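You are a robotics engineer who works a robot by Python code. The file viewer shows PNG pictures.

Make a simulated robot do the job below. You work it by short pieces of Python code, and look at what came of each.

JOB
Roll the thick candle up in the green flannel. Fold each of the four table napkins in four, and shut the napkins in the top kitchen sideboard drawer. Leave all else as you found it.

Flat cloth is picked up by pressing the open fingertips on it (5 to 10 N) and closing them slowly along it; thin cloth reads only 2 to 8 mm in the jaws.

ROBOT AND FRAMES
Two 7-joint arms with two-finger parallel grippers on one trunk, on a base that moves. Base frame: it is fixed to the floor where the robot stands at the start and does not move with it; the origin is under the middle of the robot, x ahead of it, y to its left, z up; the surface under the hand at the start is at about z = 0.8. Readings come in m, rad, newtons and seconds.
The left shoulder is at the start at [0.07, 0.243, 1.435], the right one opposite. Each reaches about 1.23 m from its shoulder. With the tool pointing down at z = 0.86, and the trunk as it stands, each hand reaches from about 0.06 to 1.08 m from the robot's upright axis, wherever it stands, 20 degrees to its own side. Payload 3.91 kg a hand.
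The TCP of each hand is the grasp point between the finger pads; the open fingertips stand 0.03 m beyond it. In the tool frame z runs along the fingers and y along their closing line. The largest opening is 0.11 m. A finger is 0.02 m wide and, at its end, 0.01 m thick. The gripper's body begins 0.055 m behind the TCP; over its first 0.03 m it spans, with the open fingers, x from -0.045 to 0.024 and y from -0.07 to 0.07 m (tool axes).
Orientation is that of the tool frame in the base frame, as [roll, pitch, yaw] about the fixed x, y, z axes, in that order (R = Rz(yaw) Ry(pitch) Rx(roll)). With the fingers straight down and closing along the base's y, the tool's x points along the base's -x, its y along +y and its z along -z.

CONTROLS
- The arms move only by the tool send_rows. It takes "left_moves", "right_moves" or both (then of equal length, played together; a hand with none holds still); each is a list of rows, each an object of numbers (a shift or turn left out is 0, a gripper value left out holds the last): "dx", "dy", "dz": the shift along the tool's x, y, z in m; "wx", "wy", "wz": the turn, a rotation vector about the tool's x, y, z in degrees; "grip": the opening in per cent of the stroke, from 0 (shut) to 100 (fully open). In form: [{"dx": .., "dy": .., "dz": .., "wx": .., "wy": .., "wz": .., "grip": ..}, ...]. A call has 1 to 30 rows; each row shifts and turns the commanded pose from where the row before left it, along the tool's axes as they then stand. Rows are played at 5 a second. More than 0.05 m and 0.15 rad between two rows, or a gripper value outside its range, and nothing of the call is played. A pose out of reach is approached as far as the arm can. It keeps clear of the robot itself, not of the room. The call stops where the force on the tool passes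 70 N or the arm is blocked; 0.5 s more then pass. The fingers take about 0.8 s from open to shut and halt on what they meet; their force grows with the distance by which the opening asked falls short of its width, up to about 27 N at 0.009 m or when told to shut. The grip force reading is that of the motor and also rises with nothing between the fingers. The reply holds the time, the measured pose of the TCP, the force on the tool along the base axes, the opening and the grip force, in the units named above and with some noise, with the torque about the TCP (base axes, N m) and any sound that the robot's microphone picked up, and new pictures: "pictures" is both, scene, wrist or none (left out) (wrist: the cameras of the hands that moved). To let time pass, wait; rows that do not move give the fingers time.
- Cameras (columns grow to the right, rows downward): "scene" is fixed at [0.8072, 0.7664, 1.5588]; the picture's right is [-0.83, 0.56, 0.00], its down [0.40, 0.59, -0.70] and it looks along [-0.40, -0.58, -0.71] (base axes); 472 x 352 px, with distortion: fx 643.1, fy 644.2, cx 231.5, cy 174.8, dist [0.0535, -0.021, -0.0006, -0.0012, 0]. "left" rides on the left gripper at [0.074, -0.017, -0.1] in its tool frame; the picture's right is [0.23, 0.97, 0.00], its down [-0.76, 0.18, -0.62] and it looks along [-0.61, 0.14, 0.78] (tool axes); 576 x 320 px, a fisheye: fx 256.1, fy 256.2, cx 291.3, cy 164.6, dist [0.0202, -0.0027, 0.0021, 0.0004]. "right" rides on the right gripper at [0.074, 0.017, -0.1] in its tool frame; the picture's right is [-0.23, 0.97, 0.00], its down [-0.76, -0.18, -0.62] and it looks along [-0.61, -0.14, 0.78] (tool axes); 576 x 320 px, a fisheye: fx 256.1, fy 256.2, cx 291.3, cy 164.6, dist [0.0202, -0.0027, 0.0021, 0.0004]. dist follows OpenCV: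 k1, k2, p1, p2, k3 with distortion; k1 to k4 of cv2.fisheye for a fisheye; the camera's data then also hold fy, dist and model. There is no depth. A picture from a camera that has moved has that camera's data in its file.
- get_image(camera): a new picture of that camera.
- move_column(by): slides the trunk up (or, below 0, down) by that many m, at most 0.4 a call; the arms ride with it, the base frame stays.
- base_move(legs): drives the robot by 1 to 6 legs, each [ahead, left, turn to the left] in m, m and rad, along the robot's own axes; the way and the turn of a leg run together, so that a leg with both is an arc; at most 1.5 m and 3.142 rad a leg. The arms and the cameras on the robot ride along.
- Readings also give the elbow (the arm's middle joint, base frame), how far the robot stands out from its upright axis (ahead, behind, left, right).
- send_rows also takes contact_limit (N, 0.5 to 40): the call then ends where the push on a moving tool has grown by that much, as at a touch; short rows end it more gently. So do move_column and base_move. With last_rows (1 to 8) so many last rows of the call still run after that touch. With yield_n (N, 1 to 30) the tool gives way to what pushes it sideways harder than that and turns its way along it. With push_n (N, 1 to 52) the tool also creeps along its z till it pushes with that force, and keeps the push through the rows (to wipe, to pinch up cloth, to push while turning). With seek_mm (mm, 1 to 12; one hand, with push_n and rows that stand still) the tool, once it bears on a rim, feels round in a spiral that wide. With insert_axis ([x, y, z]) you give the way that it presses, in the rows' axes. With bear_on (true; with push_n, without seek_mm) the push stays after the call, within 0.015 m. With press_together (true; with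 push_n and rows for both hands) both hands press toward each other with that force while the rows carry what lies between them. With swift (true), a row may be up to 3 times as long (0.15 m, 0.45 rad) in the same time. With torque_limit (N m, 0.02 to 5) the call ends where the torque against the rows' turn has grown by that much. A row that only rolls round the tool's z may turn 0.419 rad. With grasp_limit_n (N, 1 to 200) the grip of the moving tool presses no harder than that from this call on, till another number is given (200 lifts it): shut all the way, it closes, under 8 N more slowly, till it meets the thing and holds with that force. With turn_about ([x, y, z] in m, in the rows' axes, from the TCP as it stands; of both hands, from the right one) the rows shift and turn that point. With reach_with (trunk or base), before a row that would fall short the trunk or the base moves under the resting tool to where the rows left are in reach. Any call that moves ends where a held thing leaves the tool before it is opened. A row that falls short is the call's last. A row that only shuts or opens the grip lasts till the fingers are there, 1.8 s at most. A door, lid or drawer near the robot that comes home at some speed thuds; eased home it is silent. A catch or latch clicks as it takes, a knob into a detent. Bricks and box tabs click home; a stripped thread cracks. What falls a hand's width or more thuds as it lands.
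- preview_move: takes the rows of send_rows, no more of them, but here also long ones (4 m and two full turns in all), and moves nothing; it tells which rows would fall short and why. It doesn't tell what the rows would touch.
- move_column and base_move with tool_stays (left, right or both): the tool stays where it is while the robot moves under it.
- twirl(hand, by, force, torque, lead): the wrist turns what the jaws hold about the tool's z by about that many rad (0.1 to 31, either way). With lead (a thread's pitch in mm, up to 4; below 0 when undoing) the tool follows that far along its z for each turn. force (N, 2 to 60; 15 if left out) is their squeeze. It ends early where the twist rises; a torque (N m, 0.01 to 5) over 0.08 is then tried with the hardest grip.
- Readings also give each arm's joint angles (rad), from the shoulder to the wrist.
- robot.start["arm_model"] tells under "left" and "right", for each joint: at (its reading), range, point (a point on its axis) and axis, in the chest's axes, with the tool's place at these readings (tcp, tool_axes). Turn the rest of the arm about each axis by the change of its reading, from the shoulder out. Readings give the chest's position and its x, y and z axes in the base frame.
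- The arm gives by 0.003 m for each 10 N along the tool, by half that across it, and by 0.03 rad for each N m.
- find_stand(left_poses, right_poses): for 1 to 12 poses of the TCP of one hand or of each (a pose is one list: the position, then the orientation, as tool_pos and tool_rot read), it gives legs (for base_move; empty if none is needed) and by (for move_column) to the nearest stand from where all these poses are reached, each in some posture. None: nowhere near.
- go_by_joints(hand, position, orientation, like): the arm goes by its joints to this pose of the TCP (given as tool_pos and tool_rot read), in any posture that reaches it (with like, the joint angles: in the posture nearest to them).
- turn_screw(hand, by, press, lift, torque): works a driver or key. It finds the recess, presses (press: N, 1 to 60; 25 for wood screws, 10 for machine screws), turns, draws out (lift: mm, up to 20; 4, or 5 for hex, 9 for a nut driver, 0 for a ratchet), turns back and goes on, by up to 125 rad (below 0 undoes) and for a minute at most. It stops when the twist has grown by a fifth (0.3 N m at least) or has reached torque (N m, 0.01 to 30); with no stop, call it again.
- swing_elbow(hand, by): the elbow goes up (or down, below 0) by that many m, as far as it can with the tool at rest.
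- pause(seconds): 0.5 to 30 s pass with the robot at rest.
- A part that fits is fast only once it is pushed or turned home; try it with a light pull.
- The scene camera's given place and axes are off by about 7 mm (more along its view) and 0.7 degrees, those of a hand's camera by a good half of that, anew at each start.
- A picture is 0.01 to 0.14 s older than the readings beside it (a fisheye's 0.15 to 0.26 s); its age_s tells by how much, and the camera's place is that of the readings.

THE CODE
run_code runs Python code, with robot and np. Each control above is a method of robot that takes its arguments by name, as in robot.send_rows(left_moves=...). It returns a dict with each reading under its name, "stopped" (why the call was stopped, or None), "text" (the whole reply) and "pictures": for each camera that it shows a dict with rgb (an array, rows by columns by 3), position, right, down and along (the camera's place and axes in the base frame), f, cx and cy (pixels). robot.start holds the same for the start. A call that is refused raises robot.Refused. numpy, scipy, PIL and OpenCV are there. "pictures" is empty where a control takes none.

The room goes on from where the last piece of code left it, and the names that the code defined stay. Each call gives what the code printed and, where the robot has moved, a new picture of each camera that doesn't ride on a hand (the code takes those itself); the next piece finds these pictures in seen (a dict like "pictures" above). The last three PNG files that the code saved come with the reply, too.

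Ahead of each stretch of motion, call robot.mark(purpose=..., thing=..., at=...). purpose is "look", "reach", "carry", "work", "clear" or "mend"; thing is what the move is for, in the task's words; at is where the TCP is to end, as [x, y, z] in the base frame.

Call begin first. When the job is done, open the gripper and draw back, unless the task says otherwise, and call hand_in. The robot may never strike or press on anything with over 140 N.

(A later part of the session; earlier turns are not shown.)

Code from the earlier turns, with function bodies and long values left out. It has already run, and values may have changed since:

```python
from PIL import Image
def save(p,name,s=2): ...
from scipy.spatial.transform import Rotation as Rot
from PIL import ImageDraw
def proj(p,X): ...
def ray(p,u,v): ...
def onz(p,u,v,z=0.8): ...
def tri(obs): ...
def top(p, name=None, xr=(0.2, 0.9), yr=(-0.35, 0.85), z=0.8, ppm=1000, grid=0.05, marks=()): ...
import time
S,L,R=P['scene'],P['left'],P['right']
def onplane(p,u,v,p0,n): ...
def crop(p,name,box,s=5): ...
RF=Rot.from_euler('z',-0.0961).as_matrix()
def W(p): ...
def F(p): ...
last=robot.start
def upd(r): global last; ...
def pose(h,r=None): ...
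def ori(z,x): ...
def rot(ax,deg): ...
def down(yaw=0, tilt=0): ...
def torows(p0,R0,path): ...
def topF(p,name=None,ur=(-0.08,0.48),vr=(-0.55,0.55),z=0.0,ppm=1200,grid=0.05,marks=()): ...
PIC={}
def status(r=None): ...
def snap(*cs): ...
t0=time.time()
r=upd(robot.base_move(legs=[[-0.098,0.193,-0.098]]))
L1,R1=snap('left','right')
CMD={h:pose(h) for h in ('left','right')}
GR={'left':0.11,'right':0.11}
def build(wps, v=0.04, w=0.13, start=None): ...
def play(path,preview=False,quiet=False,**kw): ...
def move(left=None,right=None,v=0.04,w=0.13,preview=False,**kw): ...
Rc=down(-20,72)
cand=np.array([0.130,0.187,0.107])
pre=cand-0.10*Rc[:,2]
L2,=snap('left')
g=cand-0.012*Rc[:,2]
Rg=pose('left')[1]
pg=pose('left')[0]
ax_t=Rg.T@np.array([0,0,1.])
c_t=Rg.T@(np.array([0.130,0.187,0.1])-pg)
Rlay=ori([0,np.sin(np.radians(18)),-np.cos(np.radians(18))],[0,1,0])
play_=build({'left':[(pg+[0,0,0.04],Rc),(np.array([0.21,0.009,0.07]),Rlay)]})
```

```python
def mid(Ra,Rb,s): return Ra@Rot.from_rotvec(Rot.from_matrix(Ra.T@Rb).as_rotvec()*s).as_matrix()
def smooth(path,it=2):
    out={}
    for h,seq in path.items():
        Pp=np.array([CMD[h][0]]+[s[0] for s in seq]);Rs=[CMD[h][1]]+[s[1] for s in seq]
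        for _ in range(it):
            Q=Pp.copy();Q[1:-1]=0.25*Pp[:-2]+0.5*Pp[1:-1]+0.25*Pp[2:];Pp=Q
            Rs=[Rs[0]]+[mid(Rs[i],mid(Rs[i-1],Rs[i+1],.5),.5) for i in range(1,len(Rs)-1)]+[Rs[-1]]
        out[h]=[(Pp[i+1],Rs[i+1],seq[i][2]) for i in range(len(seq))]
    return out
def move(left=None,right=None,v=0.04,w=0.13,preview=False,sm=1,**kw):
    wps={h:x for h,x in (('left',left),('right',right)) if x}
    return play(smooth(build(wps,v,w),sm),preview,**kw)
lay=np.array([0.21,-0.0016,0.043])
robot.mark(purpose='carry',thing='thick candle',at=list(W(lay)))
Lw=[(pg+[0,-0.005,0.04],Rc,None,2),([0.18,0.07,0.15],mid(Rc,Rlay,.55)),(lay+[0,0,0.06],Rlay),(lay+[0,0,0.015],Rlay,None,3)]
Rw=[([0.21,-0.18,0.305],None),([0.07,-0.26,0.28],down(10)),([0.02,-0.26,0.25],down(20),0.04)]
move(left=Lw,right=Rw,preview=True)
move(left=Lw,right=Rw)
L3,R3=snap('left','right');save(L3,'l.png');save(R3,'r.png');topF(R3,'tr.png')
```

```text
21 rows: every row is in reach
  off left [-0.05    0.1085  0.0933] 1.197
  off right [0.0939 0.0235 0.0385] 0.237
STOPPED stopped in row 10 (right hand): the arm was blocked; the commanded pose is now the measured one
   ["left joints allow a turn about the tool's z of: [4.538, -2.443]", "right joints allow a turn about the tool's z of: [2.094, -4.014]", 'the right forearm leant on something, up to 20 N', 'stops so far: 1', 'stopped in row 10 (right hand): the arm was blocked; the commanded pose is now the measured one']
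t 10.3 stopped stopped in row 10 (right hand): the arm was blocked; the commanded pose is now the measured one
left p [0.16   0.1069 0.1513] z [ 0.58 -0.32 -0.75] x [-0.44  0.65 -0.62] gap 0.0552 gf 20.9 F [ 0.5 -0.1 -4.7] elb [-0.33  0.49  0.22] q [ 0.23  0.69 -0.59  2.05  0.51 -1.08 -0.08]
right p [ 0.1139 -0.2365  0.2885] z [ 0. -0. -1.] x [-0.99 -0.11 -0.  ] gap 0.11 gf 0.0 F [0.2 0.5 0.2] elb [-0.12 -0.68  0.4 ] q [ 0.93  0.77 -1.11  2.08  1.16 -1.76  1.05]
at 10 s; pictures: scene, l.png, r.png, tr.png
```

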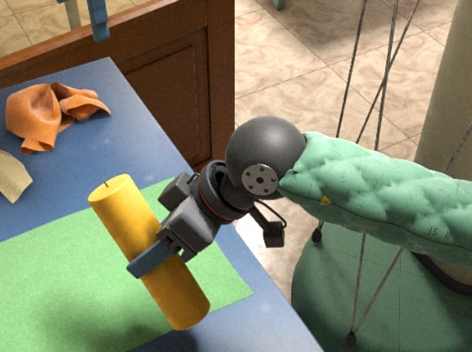

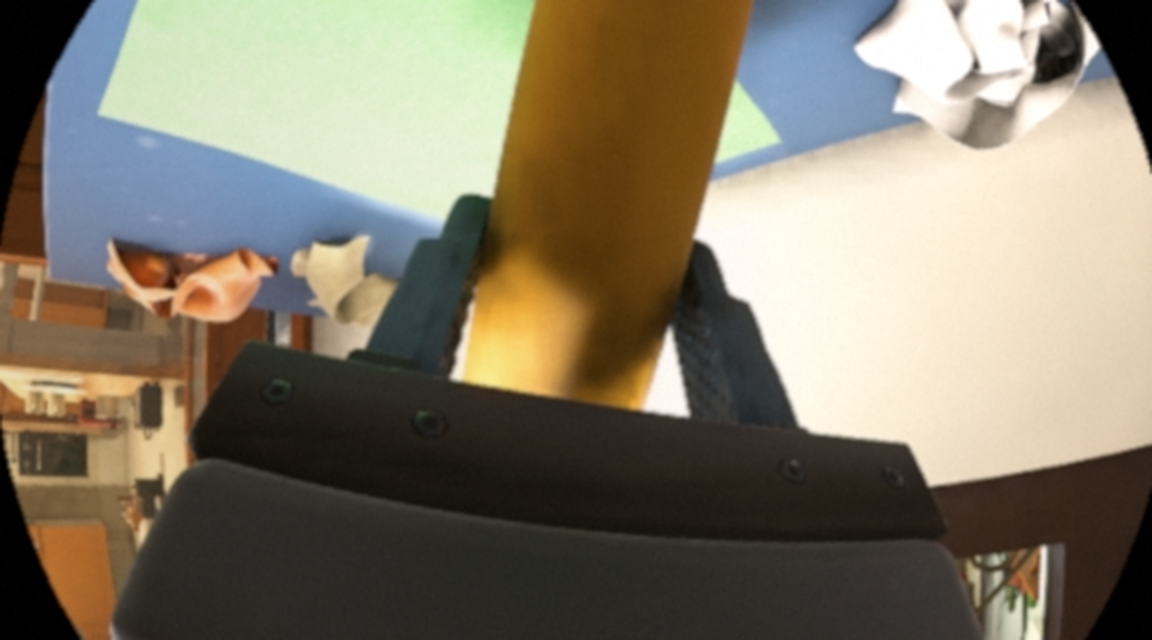

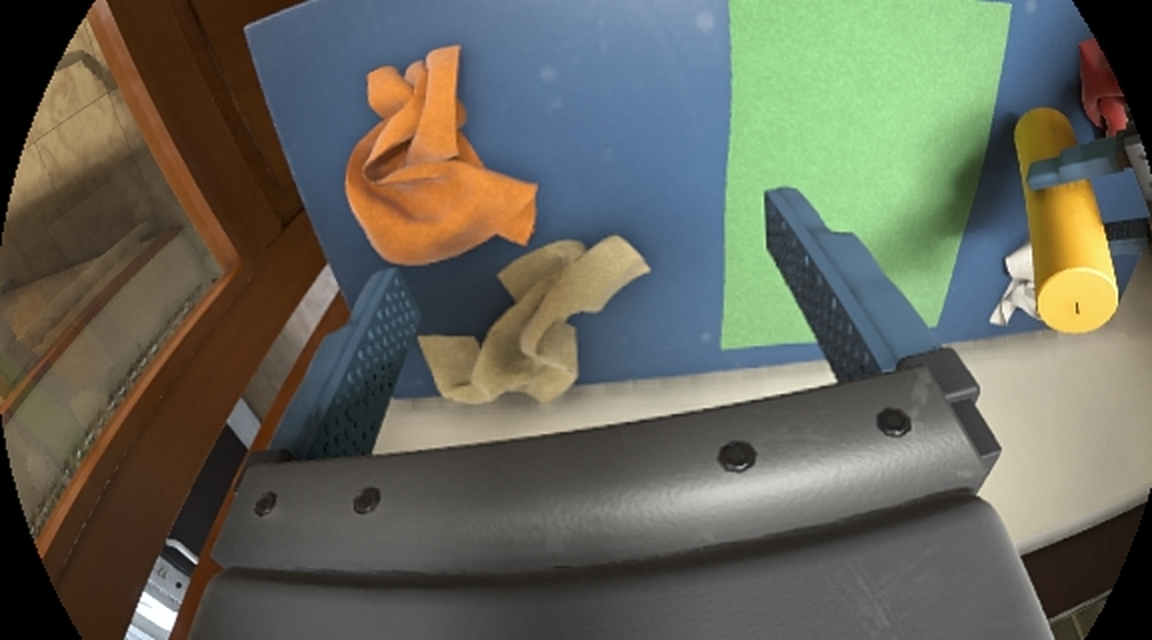

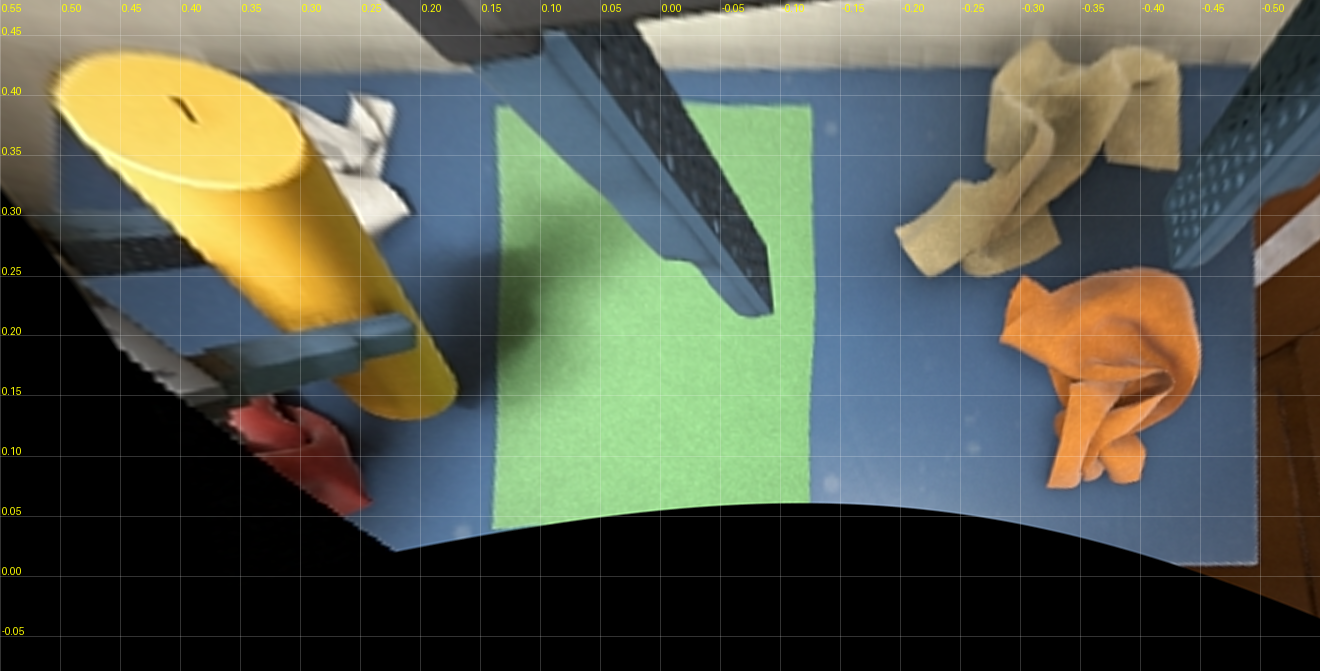

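```python
AM=robot.start['arm_model']
def chest(r=None):
    r=r or last
    return F(r['chest position']),RF.T@np.array(r['chest axes']).T
def fk(h,q,ch=None):
    m=AM[h];Rr=np.eye(3);t=np.zeros(3);pts=[];axs=[]
    for i in range(7):
        a=np.array(m['axis'][i]);p=np.array(m['point'][i])
        pw=Rr@p+t;aw=Rr@a;pts.append(pw);axs.append(aw)
        Ri=Rot.from_rotvec(aw/np.linalg.norm(aw)*(q[i]-m['at'][i])).as_matrix()
        t=Ri@(t-pw)+pw;Rr=Ri@Rr
    tcp=Rr@np.array(m['tcp'])+t;Rt=Rr@np.array(m['tool_axes']).T
    c,Rc_=ch or chest()
    return c+Rc_@tcp,Rc_@Rt,np.array(pts)@Rc_.T+c,np.array(axs)@Rc_.T
def jac(h,q,ch=None):
    p,Rt,pts,axs=fk(h,q,ch)
    return p,Rt,pts,np.vstack([np.cross(axs,p-pts).T,axs.T])
def iksim(h,q,path,ch=None,sub=2,k0=0.0,qr=None):
    q=np.array(q,float);rg=np.array(AM[h]['range']);out=[]
    for tp,tR,_ in path:
        for it in range(6):
            p,Rt,pts,J=jac(h,q,ch)
            e=np.r_[tp-p,Rot.from_matrix(tR@Rt.T).as_rotvec()]
            Wt=np.ones(7)
            for rep in range(2):
                Jw=J*Wt;dq=Wt*(Jw.T@np.linalg.solve(Jw@Jw.T+1e-5*np.eye(6),e))
                b=((q+dq>rg[:,1])&(dq>0))|((q+dq<rg[:,0])&(dq<0))
                if not b.any():break
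                Wt[b]=0.01
            if it==0 and k0:
                N=np.eye(7)-np.linalg.pinv(J)@J;dq=dq+k0*N@((rg.mean(1) if qr is None else qr)-q)
            q=q+dq
        out.append((q.copy(),pts[3].copy()))
    return out
for h in ('left','right'):
    p,Rt,pts,axs=fk(h,last[h+'_joint angles']);print(p,pose(h)[0],pts[3],F(last[h+'_elbow']),pts[5])
# replay the moves so far
qL=[-0.517, 1.196, 0.412, 2.231, 1.227, -1.662, 0.475];qR=[0.833, 0.365, -0.789, 1.712, 0.876, -2.018, 0.899]
st={'left':fk('left',qL)[:2],'right':fk('right',qR)[:2]}
pa=build({'left':[(pre,Rc)]},start=st)['left'];pb=build({'right':[pose('right')]},v=0.018,start=st)['right']
for k0 in (0,0.02,0.05,0.1):
    print(k0,iksim('left',qL,pa,k0=k0)[-1],iksim('right',qR,pb,k0=k0)[-1])
S2,=snap('scene')
Image.fromarray(np.hstack([S['rgb'][0:200,150:280],S2['rgb'][0:200,150:280]])).resize((1040,800),Image.BICUBIC).save('a.png')
```

```text
[0.1538 0.1039 0.158 ] [0.16   0.1069 0.1513] [-0.3324  0.4866  0.2232] [-0.3335  0.4898  0.221 ] [0.0424 0.1638 0.2998]
[ 0.1065 -0.2404  0.2927] [ 0.1139 -0.2365  0.2885] [-0.121  -0.6793  0.4006] [-0.1218 -0.6753  0.402 ] [ 0.1049 -0.2402  0.4827]
0 (array([-0.3896,  0.5992, -0.1226,  2.1459,  0.3493, -0.3621,  0.152 ]), array([-0.5962,  0.4612,  0.2072])) (array([ 0.6621,  0.6058, -0.7689,  2.0588,  0.9659, -2.0065,  0.9015]), array([-0.1562, -0.6119,  0.2875]))
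0.02 (array([-0.3891,  0.6024, -0.125 ,  2.1459,  0.3422, -0.361 ,  0.1613]), array([-0.5956,  0.4626,  0.208 ])) (array([ 0.6544,  0.5991, -0.7582,  2.0588,  0.9581, -2.0146,  0.8953]), array([-0.1576, -0.6091,  0.284 ]))
0.05 (array([-0.3881,  0.6089, -0.1296,  2.1459,  0.3279, -0.3587,  0.18  ]), array([-0.5945,  0.4654,  0.2096])) (array([ 0.6445,  0.5904, -0.7444,  2.0588,  0.9477, -2.0252,  0.8869]), array([-0.1594, -0.6053,  0.2794]))
0.1 (array([-0.3861,  0.6214, -0.1389,  2.1459,  0.2994, -0.3545,  0.2172]), array([-0.5923,  0.4707,  0.2128])) (array([ 0.6315,  0.5784, -0.7262,  2.0588,  0.9336, -2.0392,  0.8755]), array([-0.1619, -0.6002,  0.2734]))
at 10 s; pictures: a.png
```

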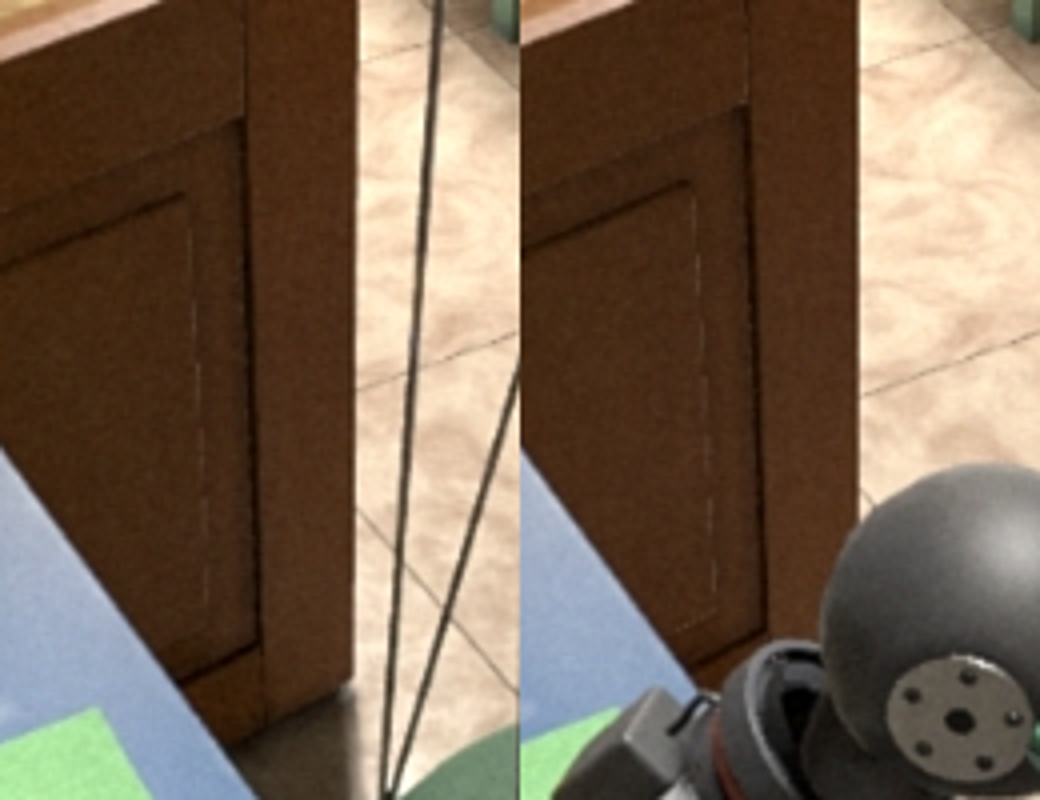

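```python
def iksim(h,q,path,ch=None,mg=0.25):
    q=np.array(q,float);rg=np.array(AM[h]['range']);out=[]
    for tp,tR,_ in path:
        for it in range(4):
            p,Rt,pts,J=jac(h,q,ch)
            e=np.r_[tp-p,Rot.from_matrix(tR@Rt.T).as_rotvec()]
            Ji=J.T@np.linalg.inv(J@J.T+1e-4*np.eye(6));dq=Ji@e
            viol=np.maximum(rg[:,0]+mg-(q+dq),0)-np.maximum((q+dq)-(rg[:,1]-mg),0)
            if it<3 and np.abs(viol).max()>0:
                n=np.linalg.svd(J)[2][-1];m=np.abs(viol)>0
                dq=dq+n*np.clip((n@viol)/(n[m]@n[m]+0.02),-0.08,0.08)
            q=q+dq
        out.append((q.copy(),fk(h,q,ch)[2][3]))
    return out
print(iksim('left',qL,pa)[-1],iksim('right',qR,pb)[-1])
def door_v(u): return -0.62+(u-0.42)*(0.18/0.88)
def elbow_check(path,verbose=True):
    ok=True
    for h in path:
        o=iksim(h,last[h+'_joint angles'],path[h]);E=np.array([e for q,e in o]);Q=np.array([q for q,e in o]);rg=np.array(AM[h]['range'])
        cl=(E[:,1]-door_v(E[:,0])) if h=='right' else (0.85-E[:,1])
        i=cl.argmin();mgn=np.minimum(Q-rg[:,0],rg[:,1]-Q).min(0)
        if verbose: print('  ',h,'elbow clearance %.2f'%cl[i],'at',E[i].round(2),'end',E[-1].round(2),'minz %.2f'%E[:,2].min(),'q_end',Q[-1].round(2),'least margin j%d %.2f'%(mgn.argmin()+1,mgn.min()))
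        if cl[i]<0.11 and i>2: ok=False
    return ok
def move(left=None,right=None,v=0.04,w=0.13,preview=False,sm=1,force=False,**kw):
    wps={h:x for h,x in (('left',left),('right',right)) if x}
    path=smooth(build(wps,v,w),sm)
    ok=elbow_check(path,preview)
    if not ok and not preview and not force:
        elbow_check(path);raise RuntimeError('elbow too near')
    return play(path,preview,**kw)
def sync():
    for h in CMD: CMD[h]=pose(h)
robot.mark(purpose='mend',thing='right elbow clear of the door',at=list(W(pose('right')[0]+[0,0.12,0])))
r=upd(robot.base_move(legs=[[0,0.12,0]],tool_stays='left'));sync();status();print(F(r['robot x, y, heading'][:2]+[0.8]))
GR['right']=0.11
Lw=[([0.18,0.07,0.145],mid(Rc,Rlay,.55)),(lay+[0,0,0.06],Rlay),(lay+[0,0,0.015],Rlay,None,3)]
Rw=[([0.07,-0.15,0.25],down(0,8)),([0.02,-0.2,0.15],down(0,10)),([0.02,-0.2,0.12],down(0,10),0.04)]
move(left=Lw,right=Rw,preview=True)
```

```text
(array([-0.3897,  0.5989, -0.1224,  2.1459,  0.35  , -0.3623,  0.1511]), array([-0.5962,  0.4611,  0.2071])) (array([ 0.9723,  0.7719, -1.1683,  2.0588,  1.1771, -1.732 ,  1.0574]), array([-0.1115, -0.6783,  0.4134]))
t 13.2 stopped None
left p [0.1607 0.1086 0.1503] z [ 0.58 -0.32 -0.75] x [-0.44  0.65 -0.62] gap 0.0552 gf 21.6 F [ 0.5  0.4 -4.7] elb [-0.3   0.52  0.17] q [ 0.29  0.49 -0.7   2.02  0.34 -1.19 -0.01]
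right p [ 0.1158 -0.115   0.2876] z [ 0. -0. -1.] x [-0.99 -0.11  0.  ] gap 0.11 gf 0.0 F [0.2 0.6 0. ] elb [-0.12 -0.55  0.4 ] q [ 0.93  0.77 -1.11  2.08  1.16 -1.76  1.05]
[-0.5329  0.0415  0.    ]
   left elbow clearance 0.34 at [-0.26  0.51  0.18] end [-0.02  0.37  0.33] minz 0.18 q_end [ 0.95  0.24 -1.44  1.38  0.85 -1.72 -0.43] least margin j6 0.25
   right elbow clearance 0.12 at [-0.25 -0.64  0.38] end [-0.25 -0.64  0.38] minz 0.38 q_end [ 0.64  0.98 -1.22  2.17  0.76 -1.41  1.15] least margin j6 0.28
13 rows: every row is in reach
at 13 s; pictures: scene
```

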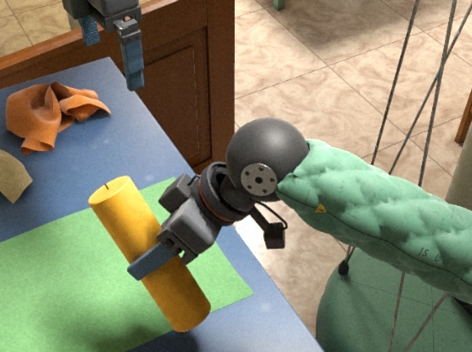

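```python
robot.mark(purpose='carry',thing='thick candle',at=list(W(lay)))
Rw=[([0.08,-0.12,0.25],down(3,8)),([0.04,-0.13,0.14],down(0,5)),([0.035,-0.13,0.12],down(0,5),0.06)]
move(left=Lw,right=Rw,preview=True)
move(left=Lw,right=Rw)
L3,R3b=snap('left','right');save(L3,'l.png');save(R3b,'r.png')
```

```text
left elbow clearance 0.34 at [-0.26  0.51  0.18] end [-0.02  0.37  0.33] minz 0.18 q_end [ 0.95  0.24 -1.44  1.38  0.85 -1.72 -0.43] least margin j6 0.25
   right elbow clearance 0.16 at [-0.16 -0.58  0.38] end [-0.2  -0.58  0.34] minz 0.34 q_end [ 0.69  0.83 -1.23  2.1   0.83 -1.52  1.18] least margin j6 0.28
13 rows: every row is in reach
   ["left joints allow a turn about the tool's z of: [2.618, -2.967]", "right joints allow a turn about the tool's z of: [2.967, -4.712]", 'stops so far: 1']
t 17.0 stopped None
left p [ 0.2098 -0.0003  0.0588] z [ 0.    0.31 -0.95] x [-0.    0.95  0.31] gap 0.0552 gf 21.2 F [-0.2  0.2 -4.3] elb [-0.08  0.36  0.25] q [ 0.75  0.2  -1.14  1.42  0.57 -1.87 -0.58]
right p [ 0.0333 -0.1299  0.1213] z [ 0.09  0.   -1.  ] x [-1.    0.   -0.09] gap 0.0598 gf 0.0 F [-0.1  0.4 -0.4] elb [-0.21 -0.58  0.34] q [ 0.68  0.84 -1.23  2.13  0.82 -1.53  1.19]
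at 17 s; pictures: scene, l.png, r.png
```

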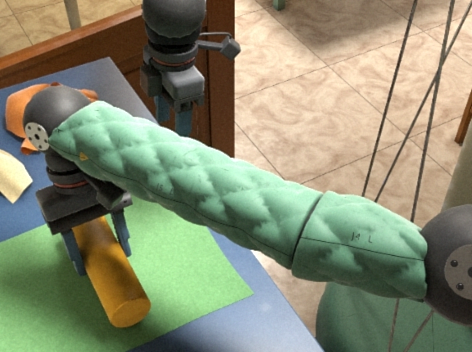

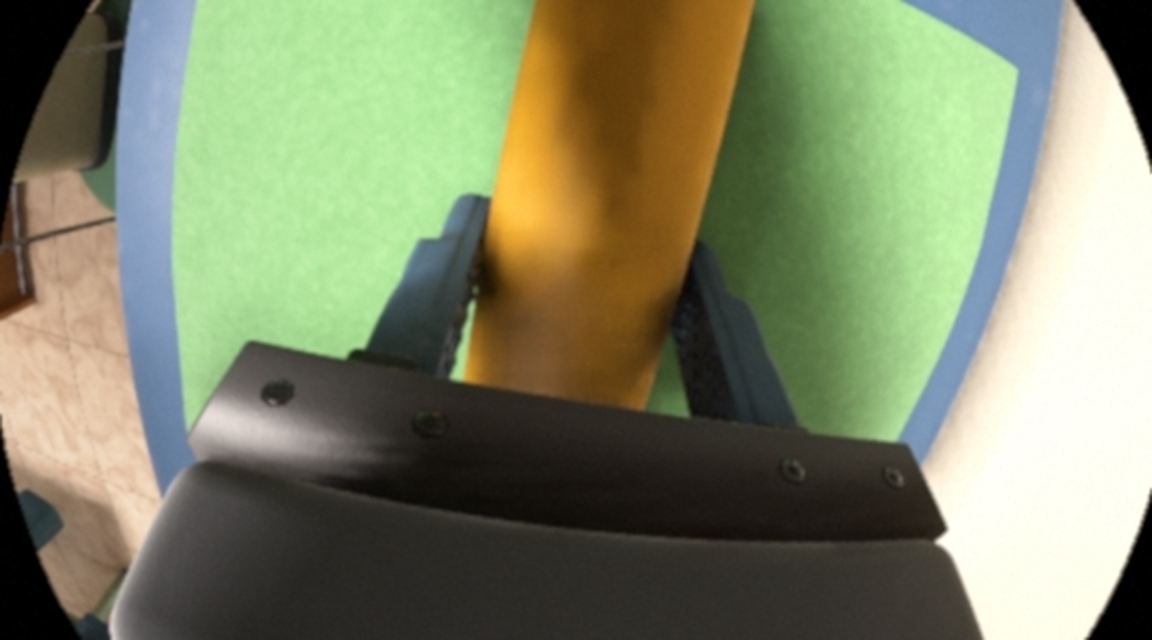

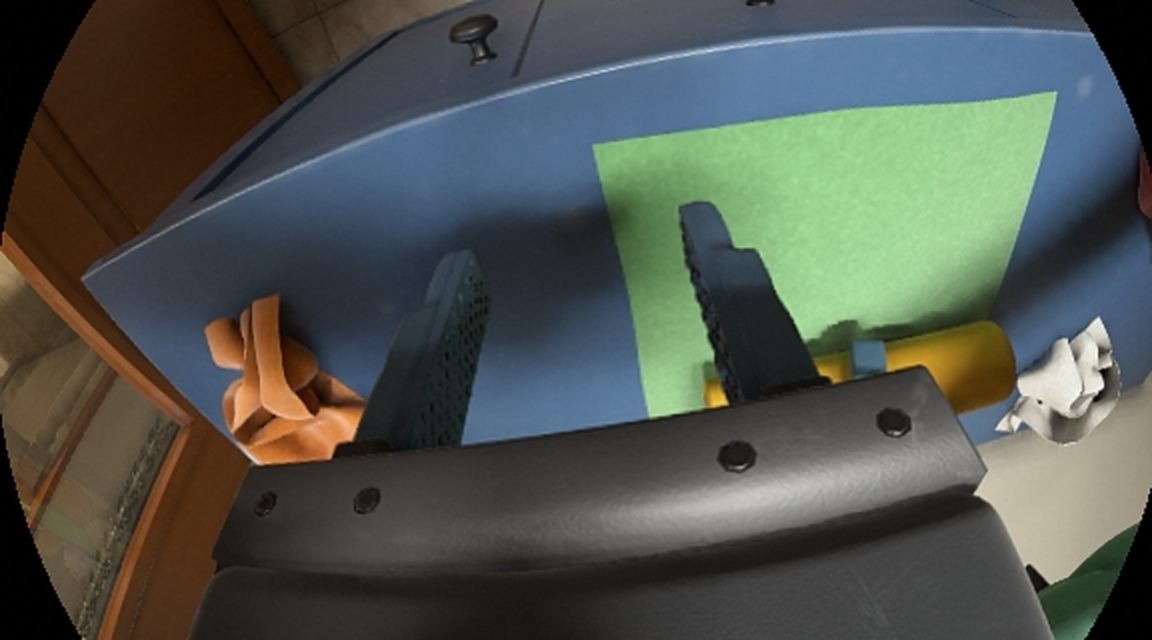

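```python
move(left=[(lay+[0,0,-0.008],Rlay,None,6)],contact_limit=4.5,sm=0)
r=upd(robot.pause(seconds=0.5));status()
topF(R3b,'tr.png',ur=(-0.05,0.3),vr=(-0.2,0.2),ppm=2000)
```

```text
off left [0.0004 0.0005 0.0101] 0.005
STOPPED stopped in row 5 (left hand): the force on the tool changed by as much as was asked; the commanded pose now lies on the row's line, as far along as the tool got
   ["left joints allow a turn about the tool's z of: [2.618, -2.967]", 'stops so far: 1', "stopped in row 5 (left hand): the force on the tool changed by as much as was asked; the commanded pose now lies on the row's line, as far along as the tool got"]
t 18.6 stopped stopped in row 5 (left hand): the force on the tool changed by as much as was asked; the commanded pose now lies on the row's line, as far along as the tool got
left p [ 0.2104 -0.0011  0.0451] z [ 0.    0.31 -0.95] x [-0.    0.95  0.31] gap 0.0552 gf 21.8 F [-0.4  0.2 -3. ] elb [-0.09  0.35  0.25] q [ 0.75  0.19 -1.15  1.39  0.56 -1.85 -0.58]
right p [ 0.0341 -0.1298  0.1212] z [ 0.09  0.   -1.  ] x [-1.    0.   -0.09] gap 0.0598 gf 0.1 F [0.2 0.4 0. ] elb [-0.21 -0.58  0.34] q [ 0.68  0.84 -1.22  2.13  0.82 -1.53  1.19]
t 19.1 stopped None
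left p [ 0.2101 -0.0008  0.0452] z [ 0.    0.31 -0.95] x [-0.    0.95  0.31] gap 0.0552 gf 21.6 F [-0.3  0.2 -3.7] elb [-0.09  0.35  0.25] q [ 0.75  0.19 -1.15  1.39  0.56 -1.85 -0.58]
right p [ 0.0336 -0.1298  0.1216] z [ 0.09  0.   -1.  ] x [-1.    0.   -0.09] gap 0.0598 gf 0.1 F [ 0.2  0.4 -0.1] elb [-0.21 -0.58  0.34] q [ 0.68  0.84 -1.22  2.13  0.82 -1.53  1.19]
at 19 s; pictures: scene, tr.png
```

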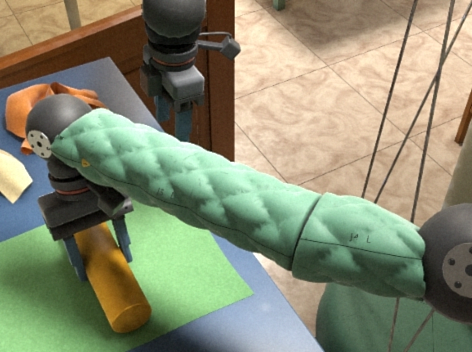

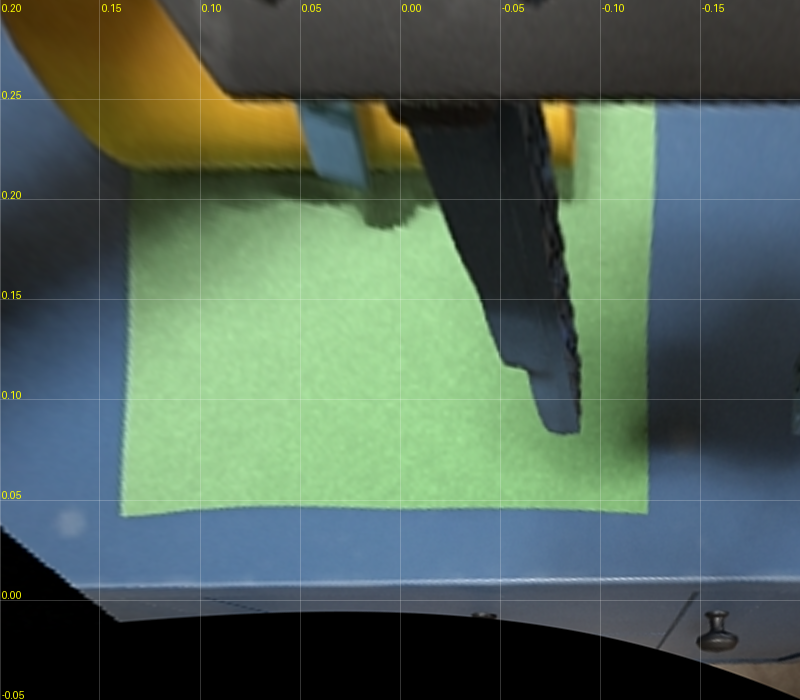

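```python
p0=pose('left')[0]
robot.mark(purpose='clear',thing='thick candle',at=list(W(p0+[0,-0.02,0.07])))
move(left=[(p0+[0,0,-0.0015],Rlay,0.0,1),(None,None,0.075,1),(None,None,0.075,2),(p0+[0,-0.005,0.05],Rlay,0.075,2)],sm=0,quiet=True,grasp_limit_n=200)
robot.mark(purpose='reach',thing='green flannel',at=list(W([0.054,0.106,0.032])))
Lw=[([0.16,0.06,0.115],mid(Rlay,down(0),.4)),([0.054,0.106,0.075],down(0),0.044),([0.054,0.106,0.045],down(0),0.044,2)]
Rw=[([0.04,-0.125,0.11],down(0,3)),([0.054,-0.09,0.075],down(0),0.044),([0.054,-0.09,0.045],down(0),0.044,2)]
move(left=Lw,right=Rw,preview=True)
move(left=Lw,right=Rw)
L4,R4=snap('left','right');save(L4,'l.png');save(R4,'r.png')
```

```text
["left joints allow a turn about the tool's z of: [2.618, -3.84]", 'stops so far: 1']
   left elbow clearance 0.31 at [-0.19  0.54  0.25] end [-0.19  0.54  0.25] minz 0.25 q_end [ 0.57  0.57 -1.14  1.88  0.75 -1.6   1.11] least margin j6 0.13
   right elbow clearance 0.17 at [-0.2  -0.58  0.33] end [-0.18 -0.53  0.3 ] minz 0.30 q_end [ 0.67  0.7  -1.26  1.92  0.83 -1.5   1.14] least margin j4 0.41
15 rows: every row is in reach
   ["left joints allow a turn about the tool's z of: [4.712, -2.793]", "right joints allow a turn about the tool's z of: [2.793, -4.712]", 'stops so far: 1']
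t 25.2 stopped None
left p [0.0544 0.1063 0.0451] z [ 0. -0. -1.] x [-1.    0.01 -0.  ] gap 0.0442 gf 0.1 F [-0.2  0.1 -0.1] elb [-0.24  0.52  0.2 ] q [ 0.44  0.5  -0.97  1.9   0.64 -1.7   1.  ]
right p [ 0.0539 -0.0902  0.0463] z [-0. -0. -1.] x [-1.  0.  0.] gap 0.0438 gf 0.0 F [0.1 0.2 0.1] elb [-0.19 -0.53  0.3 ] q [ 0.66  0.71 -1.25  1.94  0.83 -1.5   1.14]
at 25 s; pictures: scene, l.png, r.png
```

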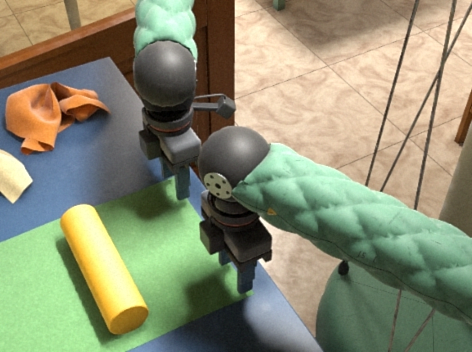

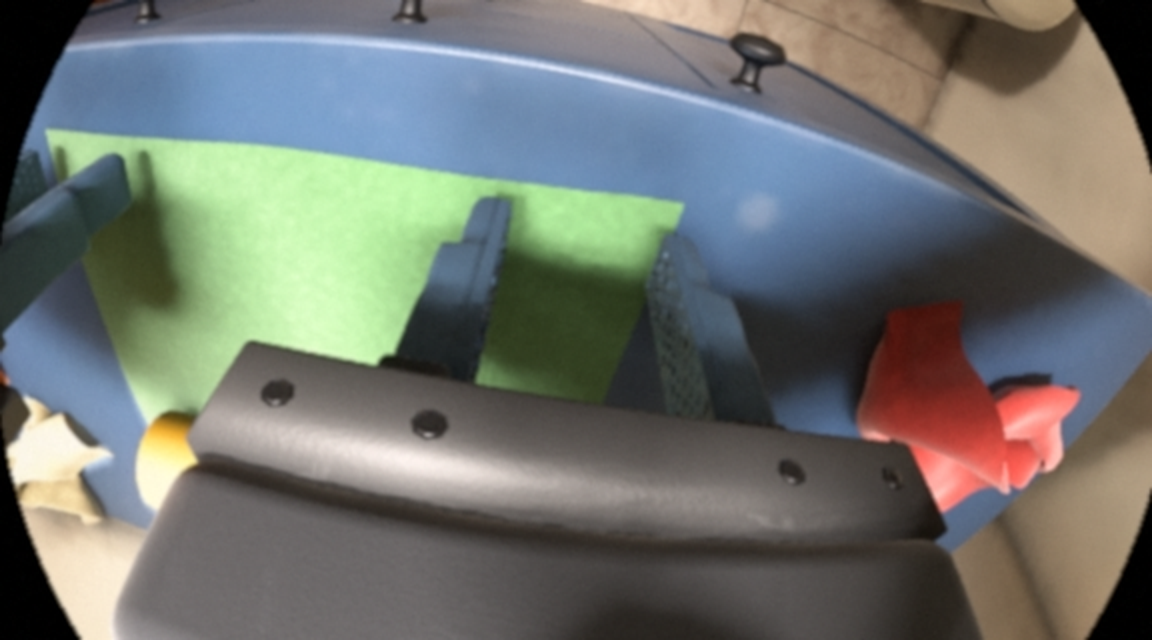

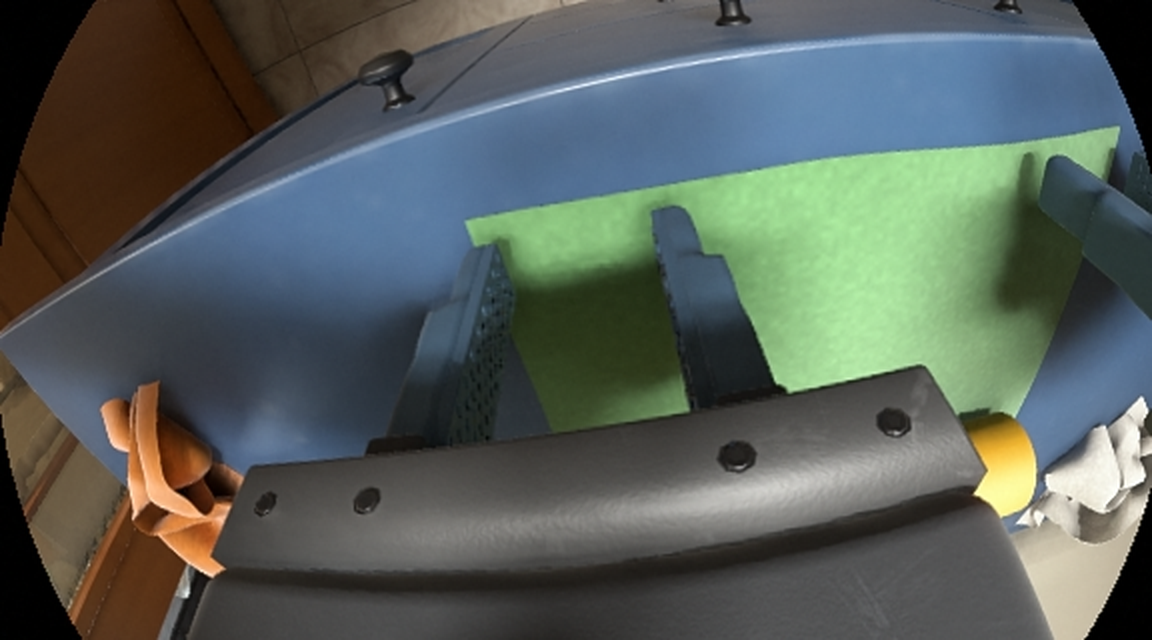

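```python
from scipy.optimize import least_squares
obs=[('left',L,{'NR':(106,43),'NL':(331,71),'TNL':(764,154),'s1':(360,73),'s2':(97,77),'FR':(143,319)}),
('right',R,{'FR':(749,98),'FL':(998,103),'TFR':(338,197)}),
('left',L1,{'NR':(41,130),'NL':(200,136),'TNL':(589,147),'s1':(222,134)}),
('right',R1,{'FR':(637,222),'FL':(904,180),'TFR':(314,325)}),
('right',R3,{'FR':(722,349),'NL':(1011,4),'TNR':(245,27),'s2':(705,20)}),
('right',R3b,{'NR':(593,145),'NL':(1057,92),'TNR':(83,277),'s1':(1085,87)}),
('left',L4,{'NR':(47,130),'NL':(684,203),'s1':(757,212)}),
('right',R4,{'NR':(466,221),'NL':(1120,126)}),
('scene',S,{'NR':(349,354),'NL':(508,588),'TNR':(219,114),'s1':(530,612),'s2':(298,356)})]
names=sorted({k for o in obs for k in o[2]});cams=['left','right','scene']
def corr(p,c):
    A=np.stack([p['right'],p['down'],p['along']],1);u,s,vt=np.linalg.svd(A);A=u@vt
    q=dict(p);q['position']=p['position']+A@c[:3];B=A@Rot.from_rotvec(c[3:]).as_matrix()
    q['right'],q['down'],q['along']=B.T;return q
init={}
for c,p,o in obs:
    for k,uv in o.items(): init[k]=F(onz(p,uv[0]/2,uv[1]/2))[:2]
def res(x):
    C={c:x[6*i:6*i+6] for i,c in enumerate(cams)};z=x[18];out=[]
    for c,p,o in obs:
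        q=corr(p,C[c])
        for k,uv in o.items():
            i=names.index(k);X=W([x[19+2*i],x[20+2*i],z+(0.002 if k in('NR','NL','FR','FL') else 0)])
            out+=list((proj(q,X)-(np.array(uv)/2-0.25))/0.6)
    for c in cams:
        s=1 if c=='scene' else .55
        out+=list(C[c][:3]/(0.005*s))+list(C[c][3:]/(0.009*s))
    out.append(z/0.002)
    return np.array(out)
x0=np.r_[np.zeros(19),np.concatenate([init[k] for k in names])]
so=least_squares(res,x0,loss='soft_l1');x=so.x
CAL={c:x[6*i:6*i+6] for i,c in enumerate(cams)}
print(CAL,x[18]);print({k:x[19+2*i:21+2*i].round(4) for i,k in enumerate(names)});print(res(x).round(1))
def snap(*cs):
    for c in cs: PIC[c]=corr(robot.get_image(camera=c)['pictures'][c],CAL[c])
    return [PIC[c] for c in cs]
def overlay(p,name,pts,s=2,flip=False):
    im=Image.fromarray(p['rgb']);im=im.resize((im.width*s,im.height*s),Image.LANCZOS);D=ImageDraw.Draw(im)
    for X in pts:
        u,v=(proj(p,W(X))+0.5)*s-0.5;D.ellipse([u-2,v-2,u+2,v+2],outline=(255,0,255))
    (im.rotate(180) if flip else im).save(name)
def tips(h,r=None):
    p,Rm=pose(h,r);g=(r or last)[h+'_finger_gap']/2
    return [p+Rm@np.array([a,s*b,0.03]) for s in(-1,1) for a in(-.01,.01) for b in(g,g+.01)]
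tp=tips('left')+tips('right')
overlay(corr(L4,CAL['left']),'l.png',tp);overlay(corr(R4,CAL['right']),'r.png',tp);overlay(snap('scene')[0],'s.png',tp)
```

```text
{'left': array([-0.0007,  0.0061, -0.0036, -0.0019, -0.0007,  0.0021]), 'right': array([-0.0005, -0.0001,  0.0002, -0.009 , -0.0048, -0.0016]), 'scene': array([-0.0023,  0.0027, -0.0028, -0.0018, -0.0101,  0.0057])} -0.0009462749981349144
{'FL': array([0.394 , 0.1343]), 'FR': array([ 0.3952, -0.1278]), 'NL': array([0.0431, 0.1349]), 'NR': array([ 0.0447, -0.1264]), 'TFR': array([ 0.4326, -0.4969]), 'TNL': array([0.0037, 0.4979]), 'TNR': array([ 0.0142, -0.4991]), 's1': array([0.0405, 0.1609]), 's2': array([ 0.0807, -0.1457])}
[ 0.6 -0.2 -0.1 -0.   1.3 -0.7  0.7  0.1  0.  -0.9  1.3  0.8  0.3 -0.4  0.7  0.   0.2  0.1 -0.5 -0.4 -0.9  0.1 -0.8  1.  -0.9  0.4 -0.9  0.4 -0.6
  0.1 -0.3 -0.1 -0.1 -0.5  1.   0.1  1.3  0.7 -0.2  1.6 -1.8  0.2 -0.  -0.7 -1.9 -0.1 -1.3 -0.9 -0.  -0.  -0.   0.1 -0.1 -0.   1.1 -0.3  0.7  0.6
 -0.9 -0.1 -0.  -1.   0.1 -0.2  0.1  2.4  0.5  0.1 -0.2  2.2 -1.3 -0.4 -0.1  0.4 -0.2 -0.   0.1 -1.8 -1.  -0.3 -0.5  0.5 -0.6 -0.2 -1.1  0.6 -0.5]
at 25 s; pictures: l.png, r.png, s.png
```

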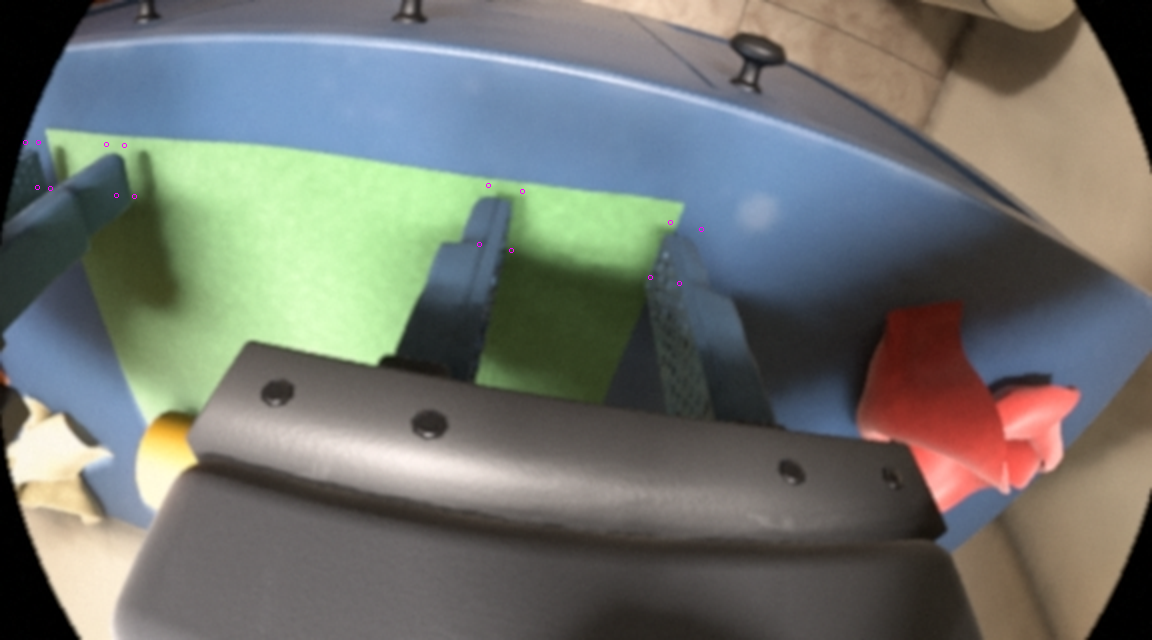

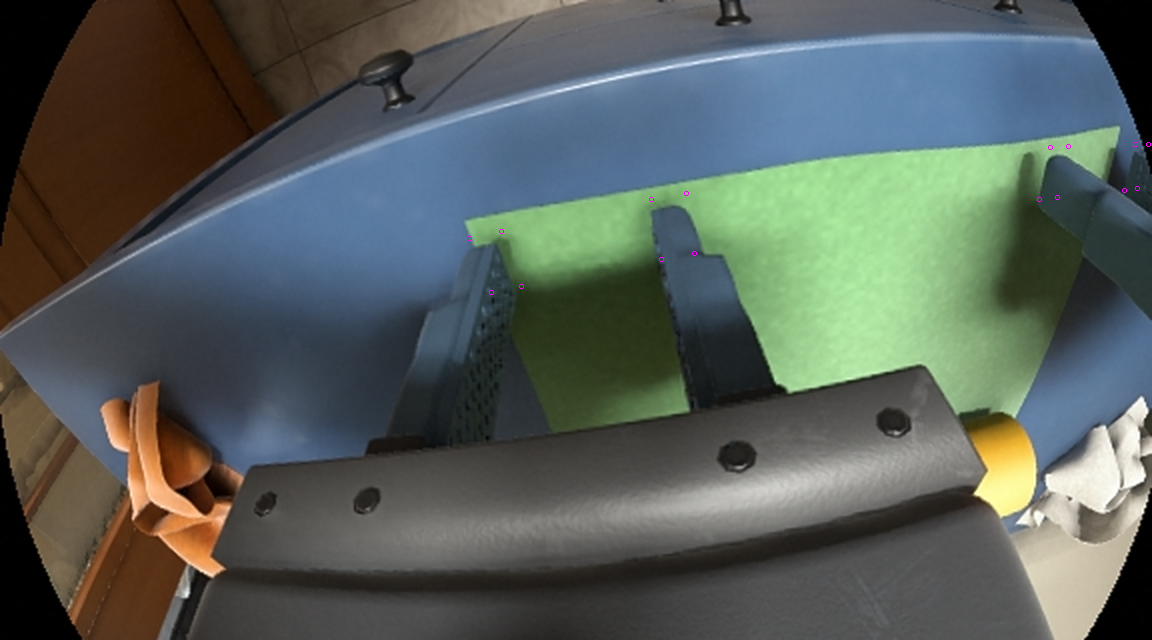

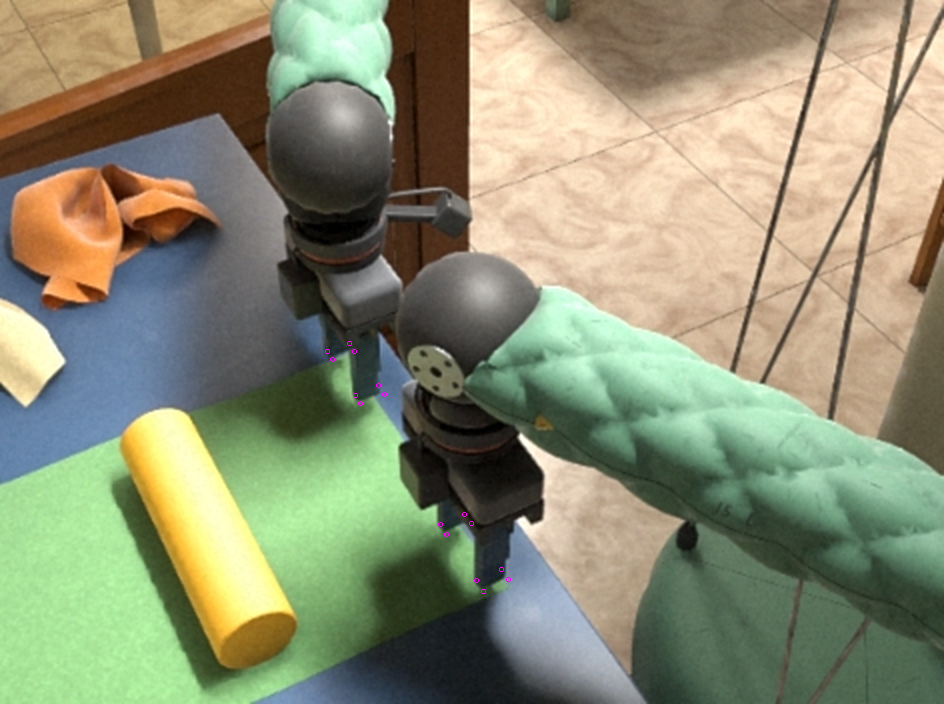

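```python
robot.mark(purpose='reach',thing='green flannel',at=list(W([0.057,0.104,0.031])))
move(left=[([0.057,0.104,0.034],down(0),None,2)],right=[([0.057,-0.095,0.034],down(0),None,2)],sm=0,quiet=True)
def pinch(shifts,n=7,push=7,wait=3,hold=4):
    # shifts: hand -> in-plane shift (sideboard frame) made while the fingers close
    args={}
    for h,sh in shifts.items():
        p,Rm=pose(h);g0=GR[h];d=Rm.T@np.array(sh,float)/n
        rows=[dict(dx=0.)for _ in range(wait)]
        for i in range(1,n+1):
            g=g0+(0.006-g0)*i/(n-1) if i<n else 0
            rows.append(dict(dx=float(d[0]),dy=float(d[1]),dz=float(d[2]),grip=float(g/0.11*100)))
        rows+=[dict(dx=0.)for _ in range(hold)]
        args[h+'_moves']=rows;GR[h]=0
    r=upd(robot.send_rows(**args,push_n=push));sync();status()
    print([l for l in r['text'].split('\n') if not l.startswith(('t:','left_','right_','trunk travel','robot x','stands out','chest ')) and 'joints allow' not in l])
    return r
t0=time.time()
pinch({'left':[0,-0.018,0],'right':[0,0.018,0]})
print(time.time()-t0)
a,b=snap('left','right');save(a,'l.png');save(b,'r.png')
```

```text
["left joints allow a turn about the tool's z of: [4.712, -2.793]", "right joints allow a turn about the tool's z of: [2.793, -4.538]", 'stops so far: 1']
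t 29.8 stopped None
left p [0.0575 0.0855 0.0311] z [-0.    0.01 -1.  ] x [-1. -0.  0.] gap 0.002 gf 26.9 F [0.1 1.3 5.8] elb [-0.23  0.5   0.19] q [ 0.44  0.46 -0.99  1.85  0.61 -1.7   1.01]
right p [ 0.0583 -0.0763  0.0314] z [ 0. -0. -1.] x [-1. -0. -0.] gap 0.0084 gf 24.9 F [ 0.3 -1.6  7.2] elb [-0.18 -0.51  0.29] q [ 0.65  0.68 -1.26  1.9   0.81 -1.49  1.13]
['stops so far: 1']
10.418352603912354
at 30 s; pictures: scene, l.png, r.png
```

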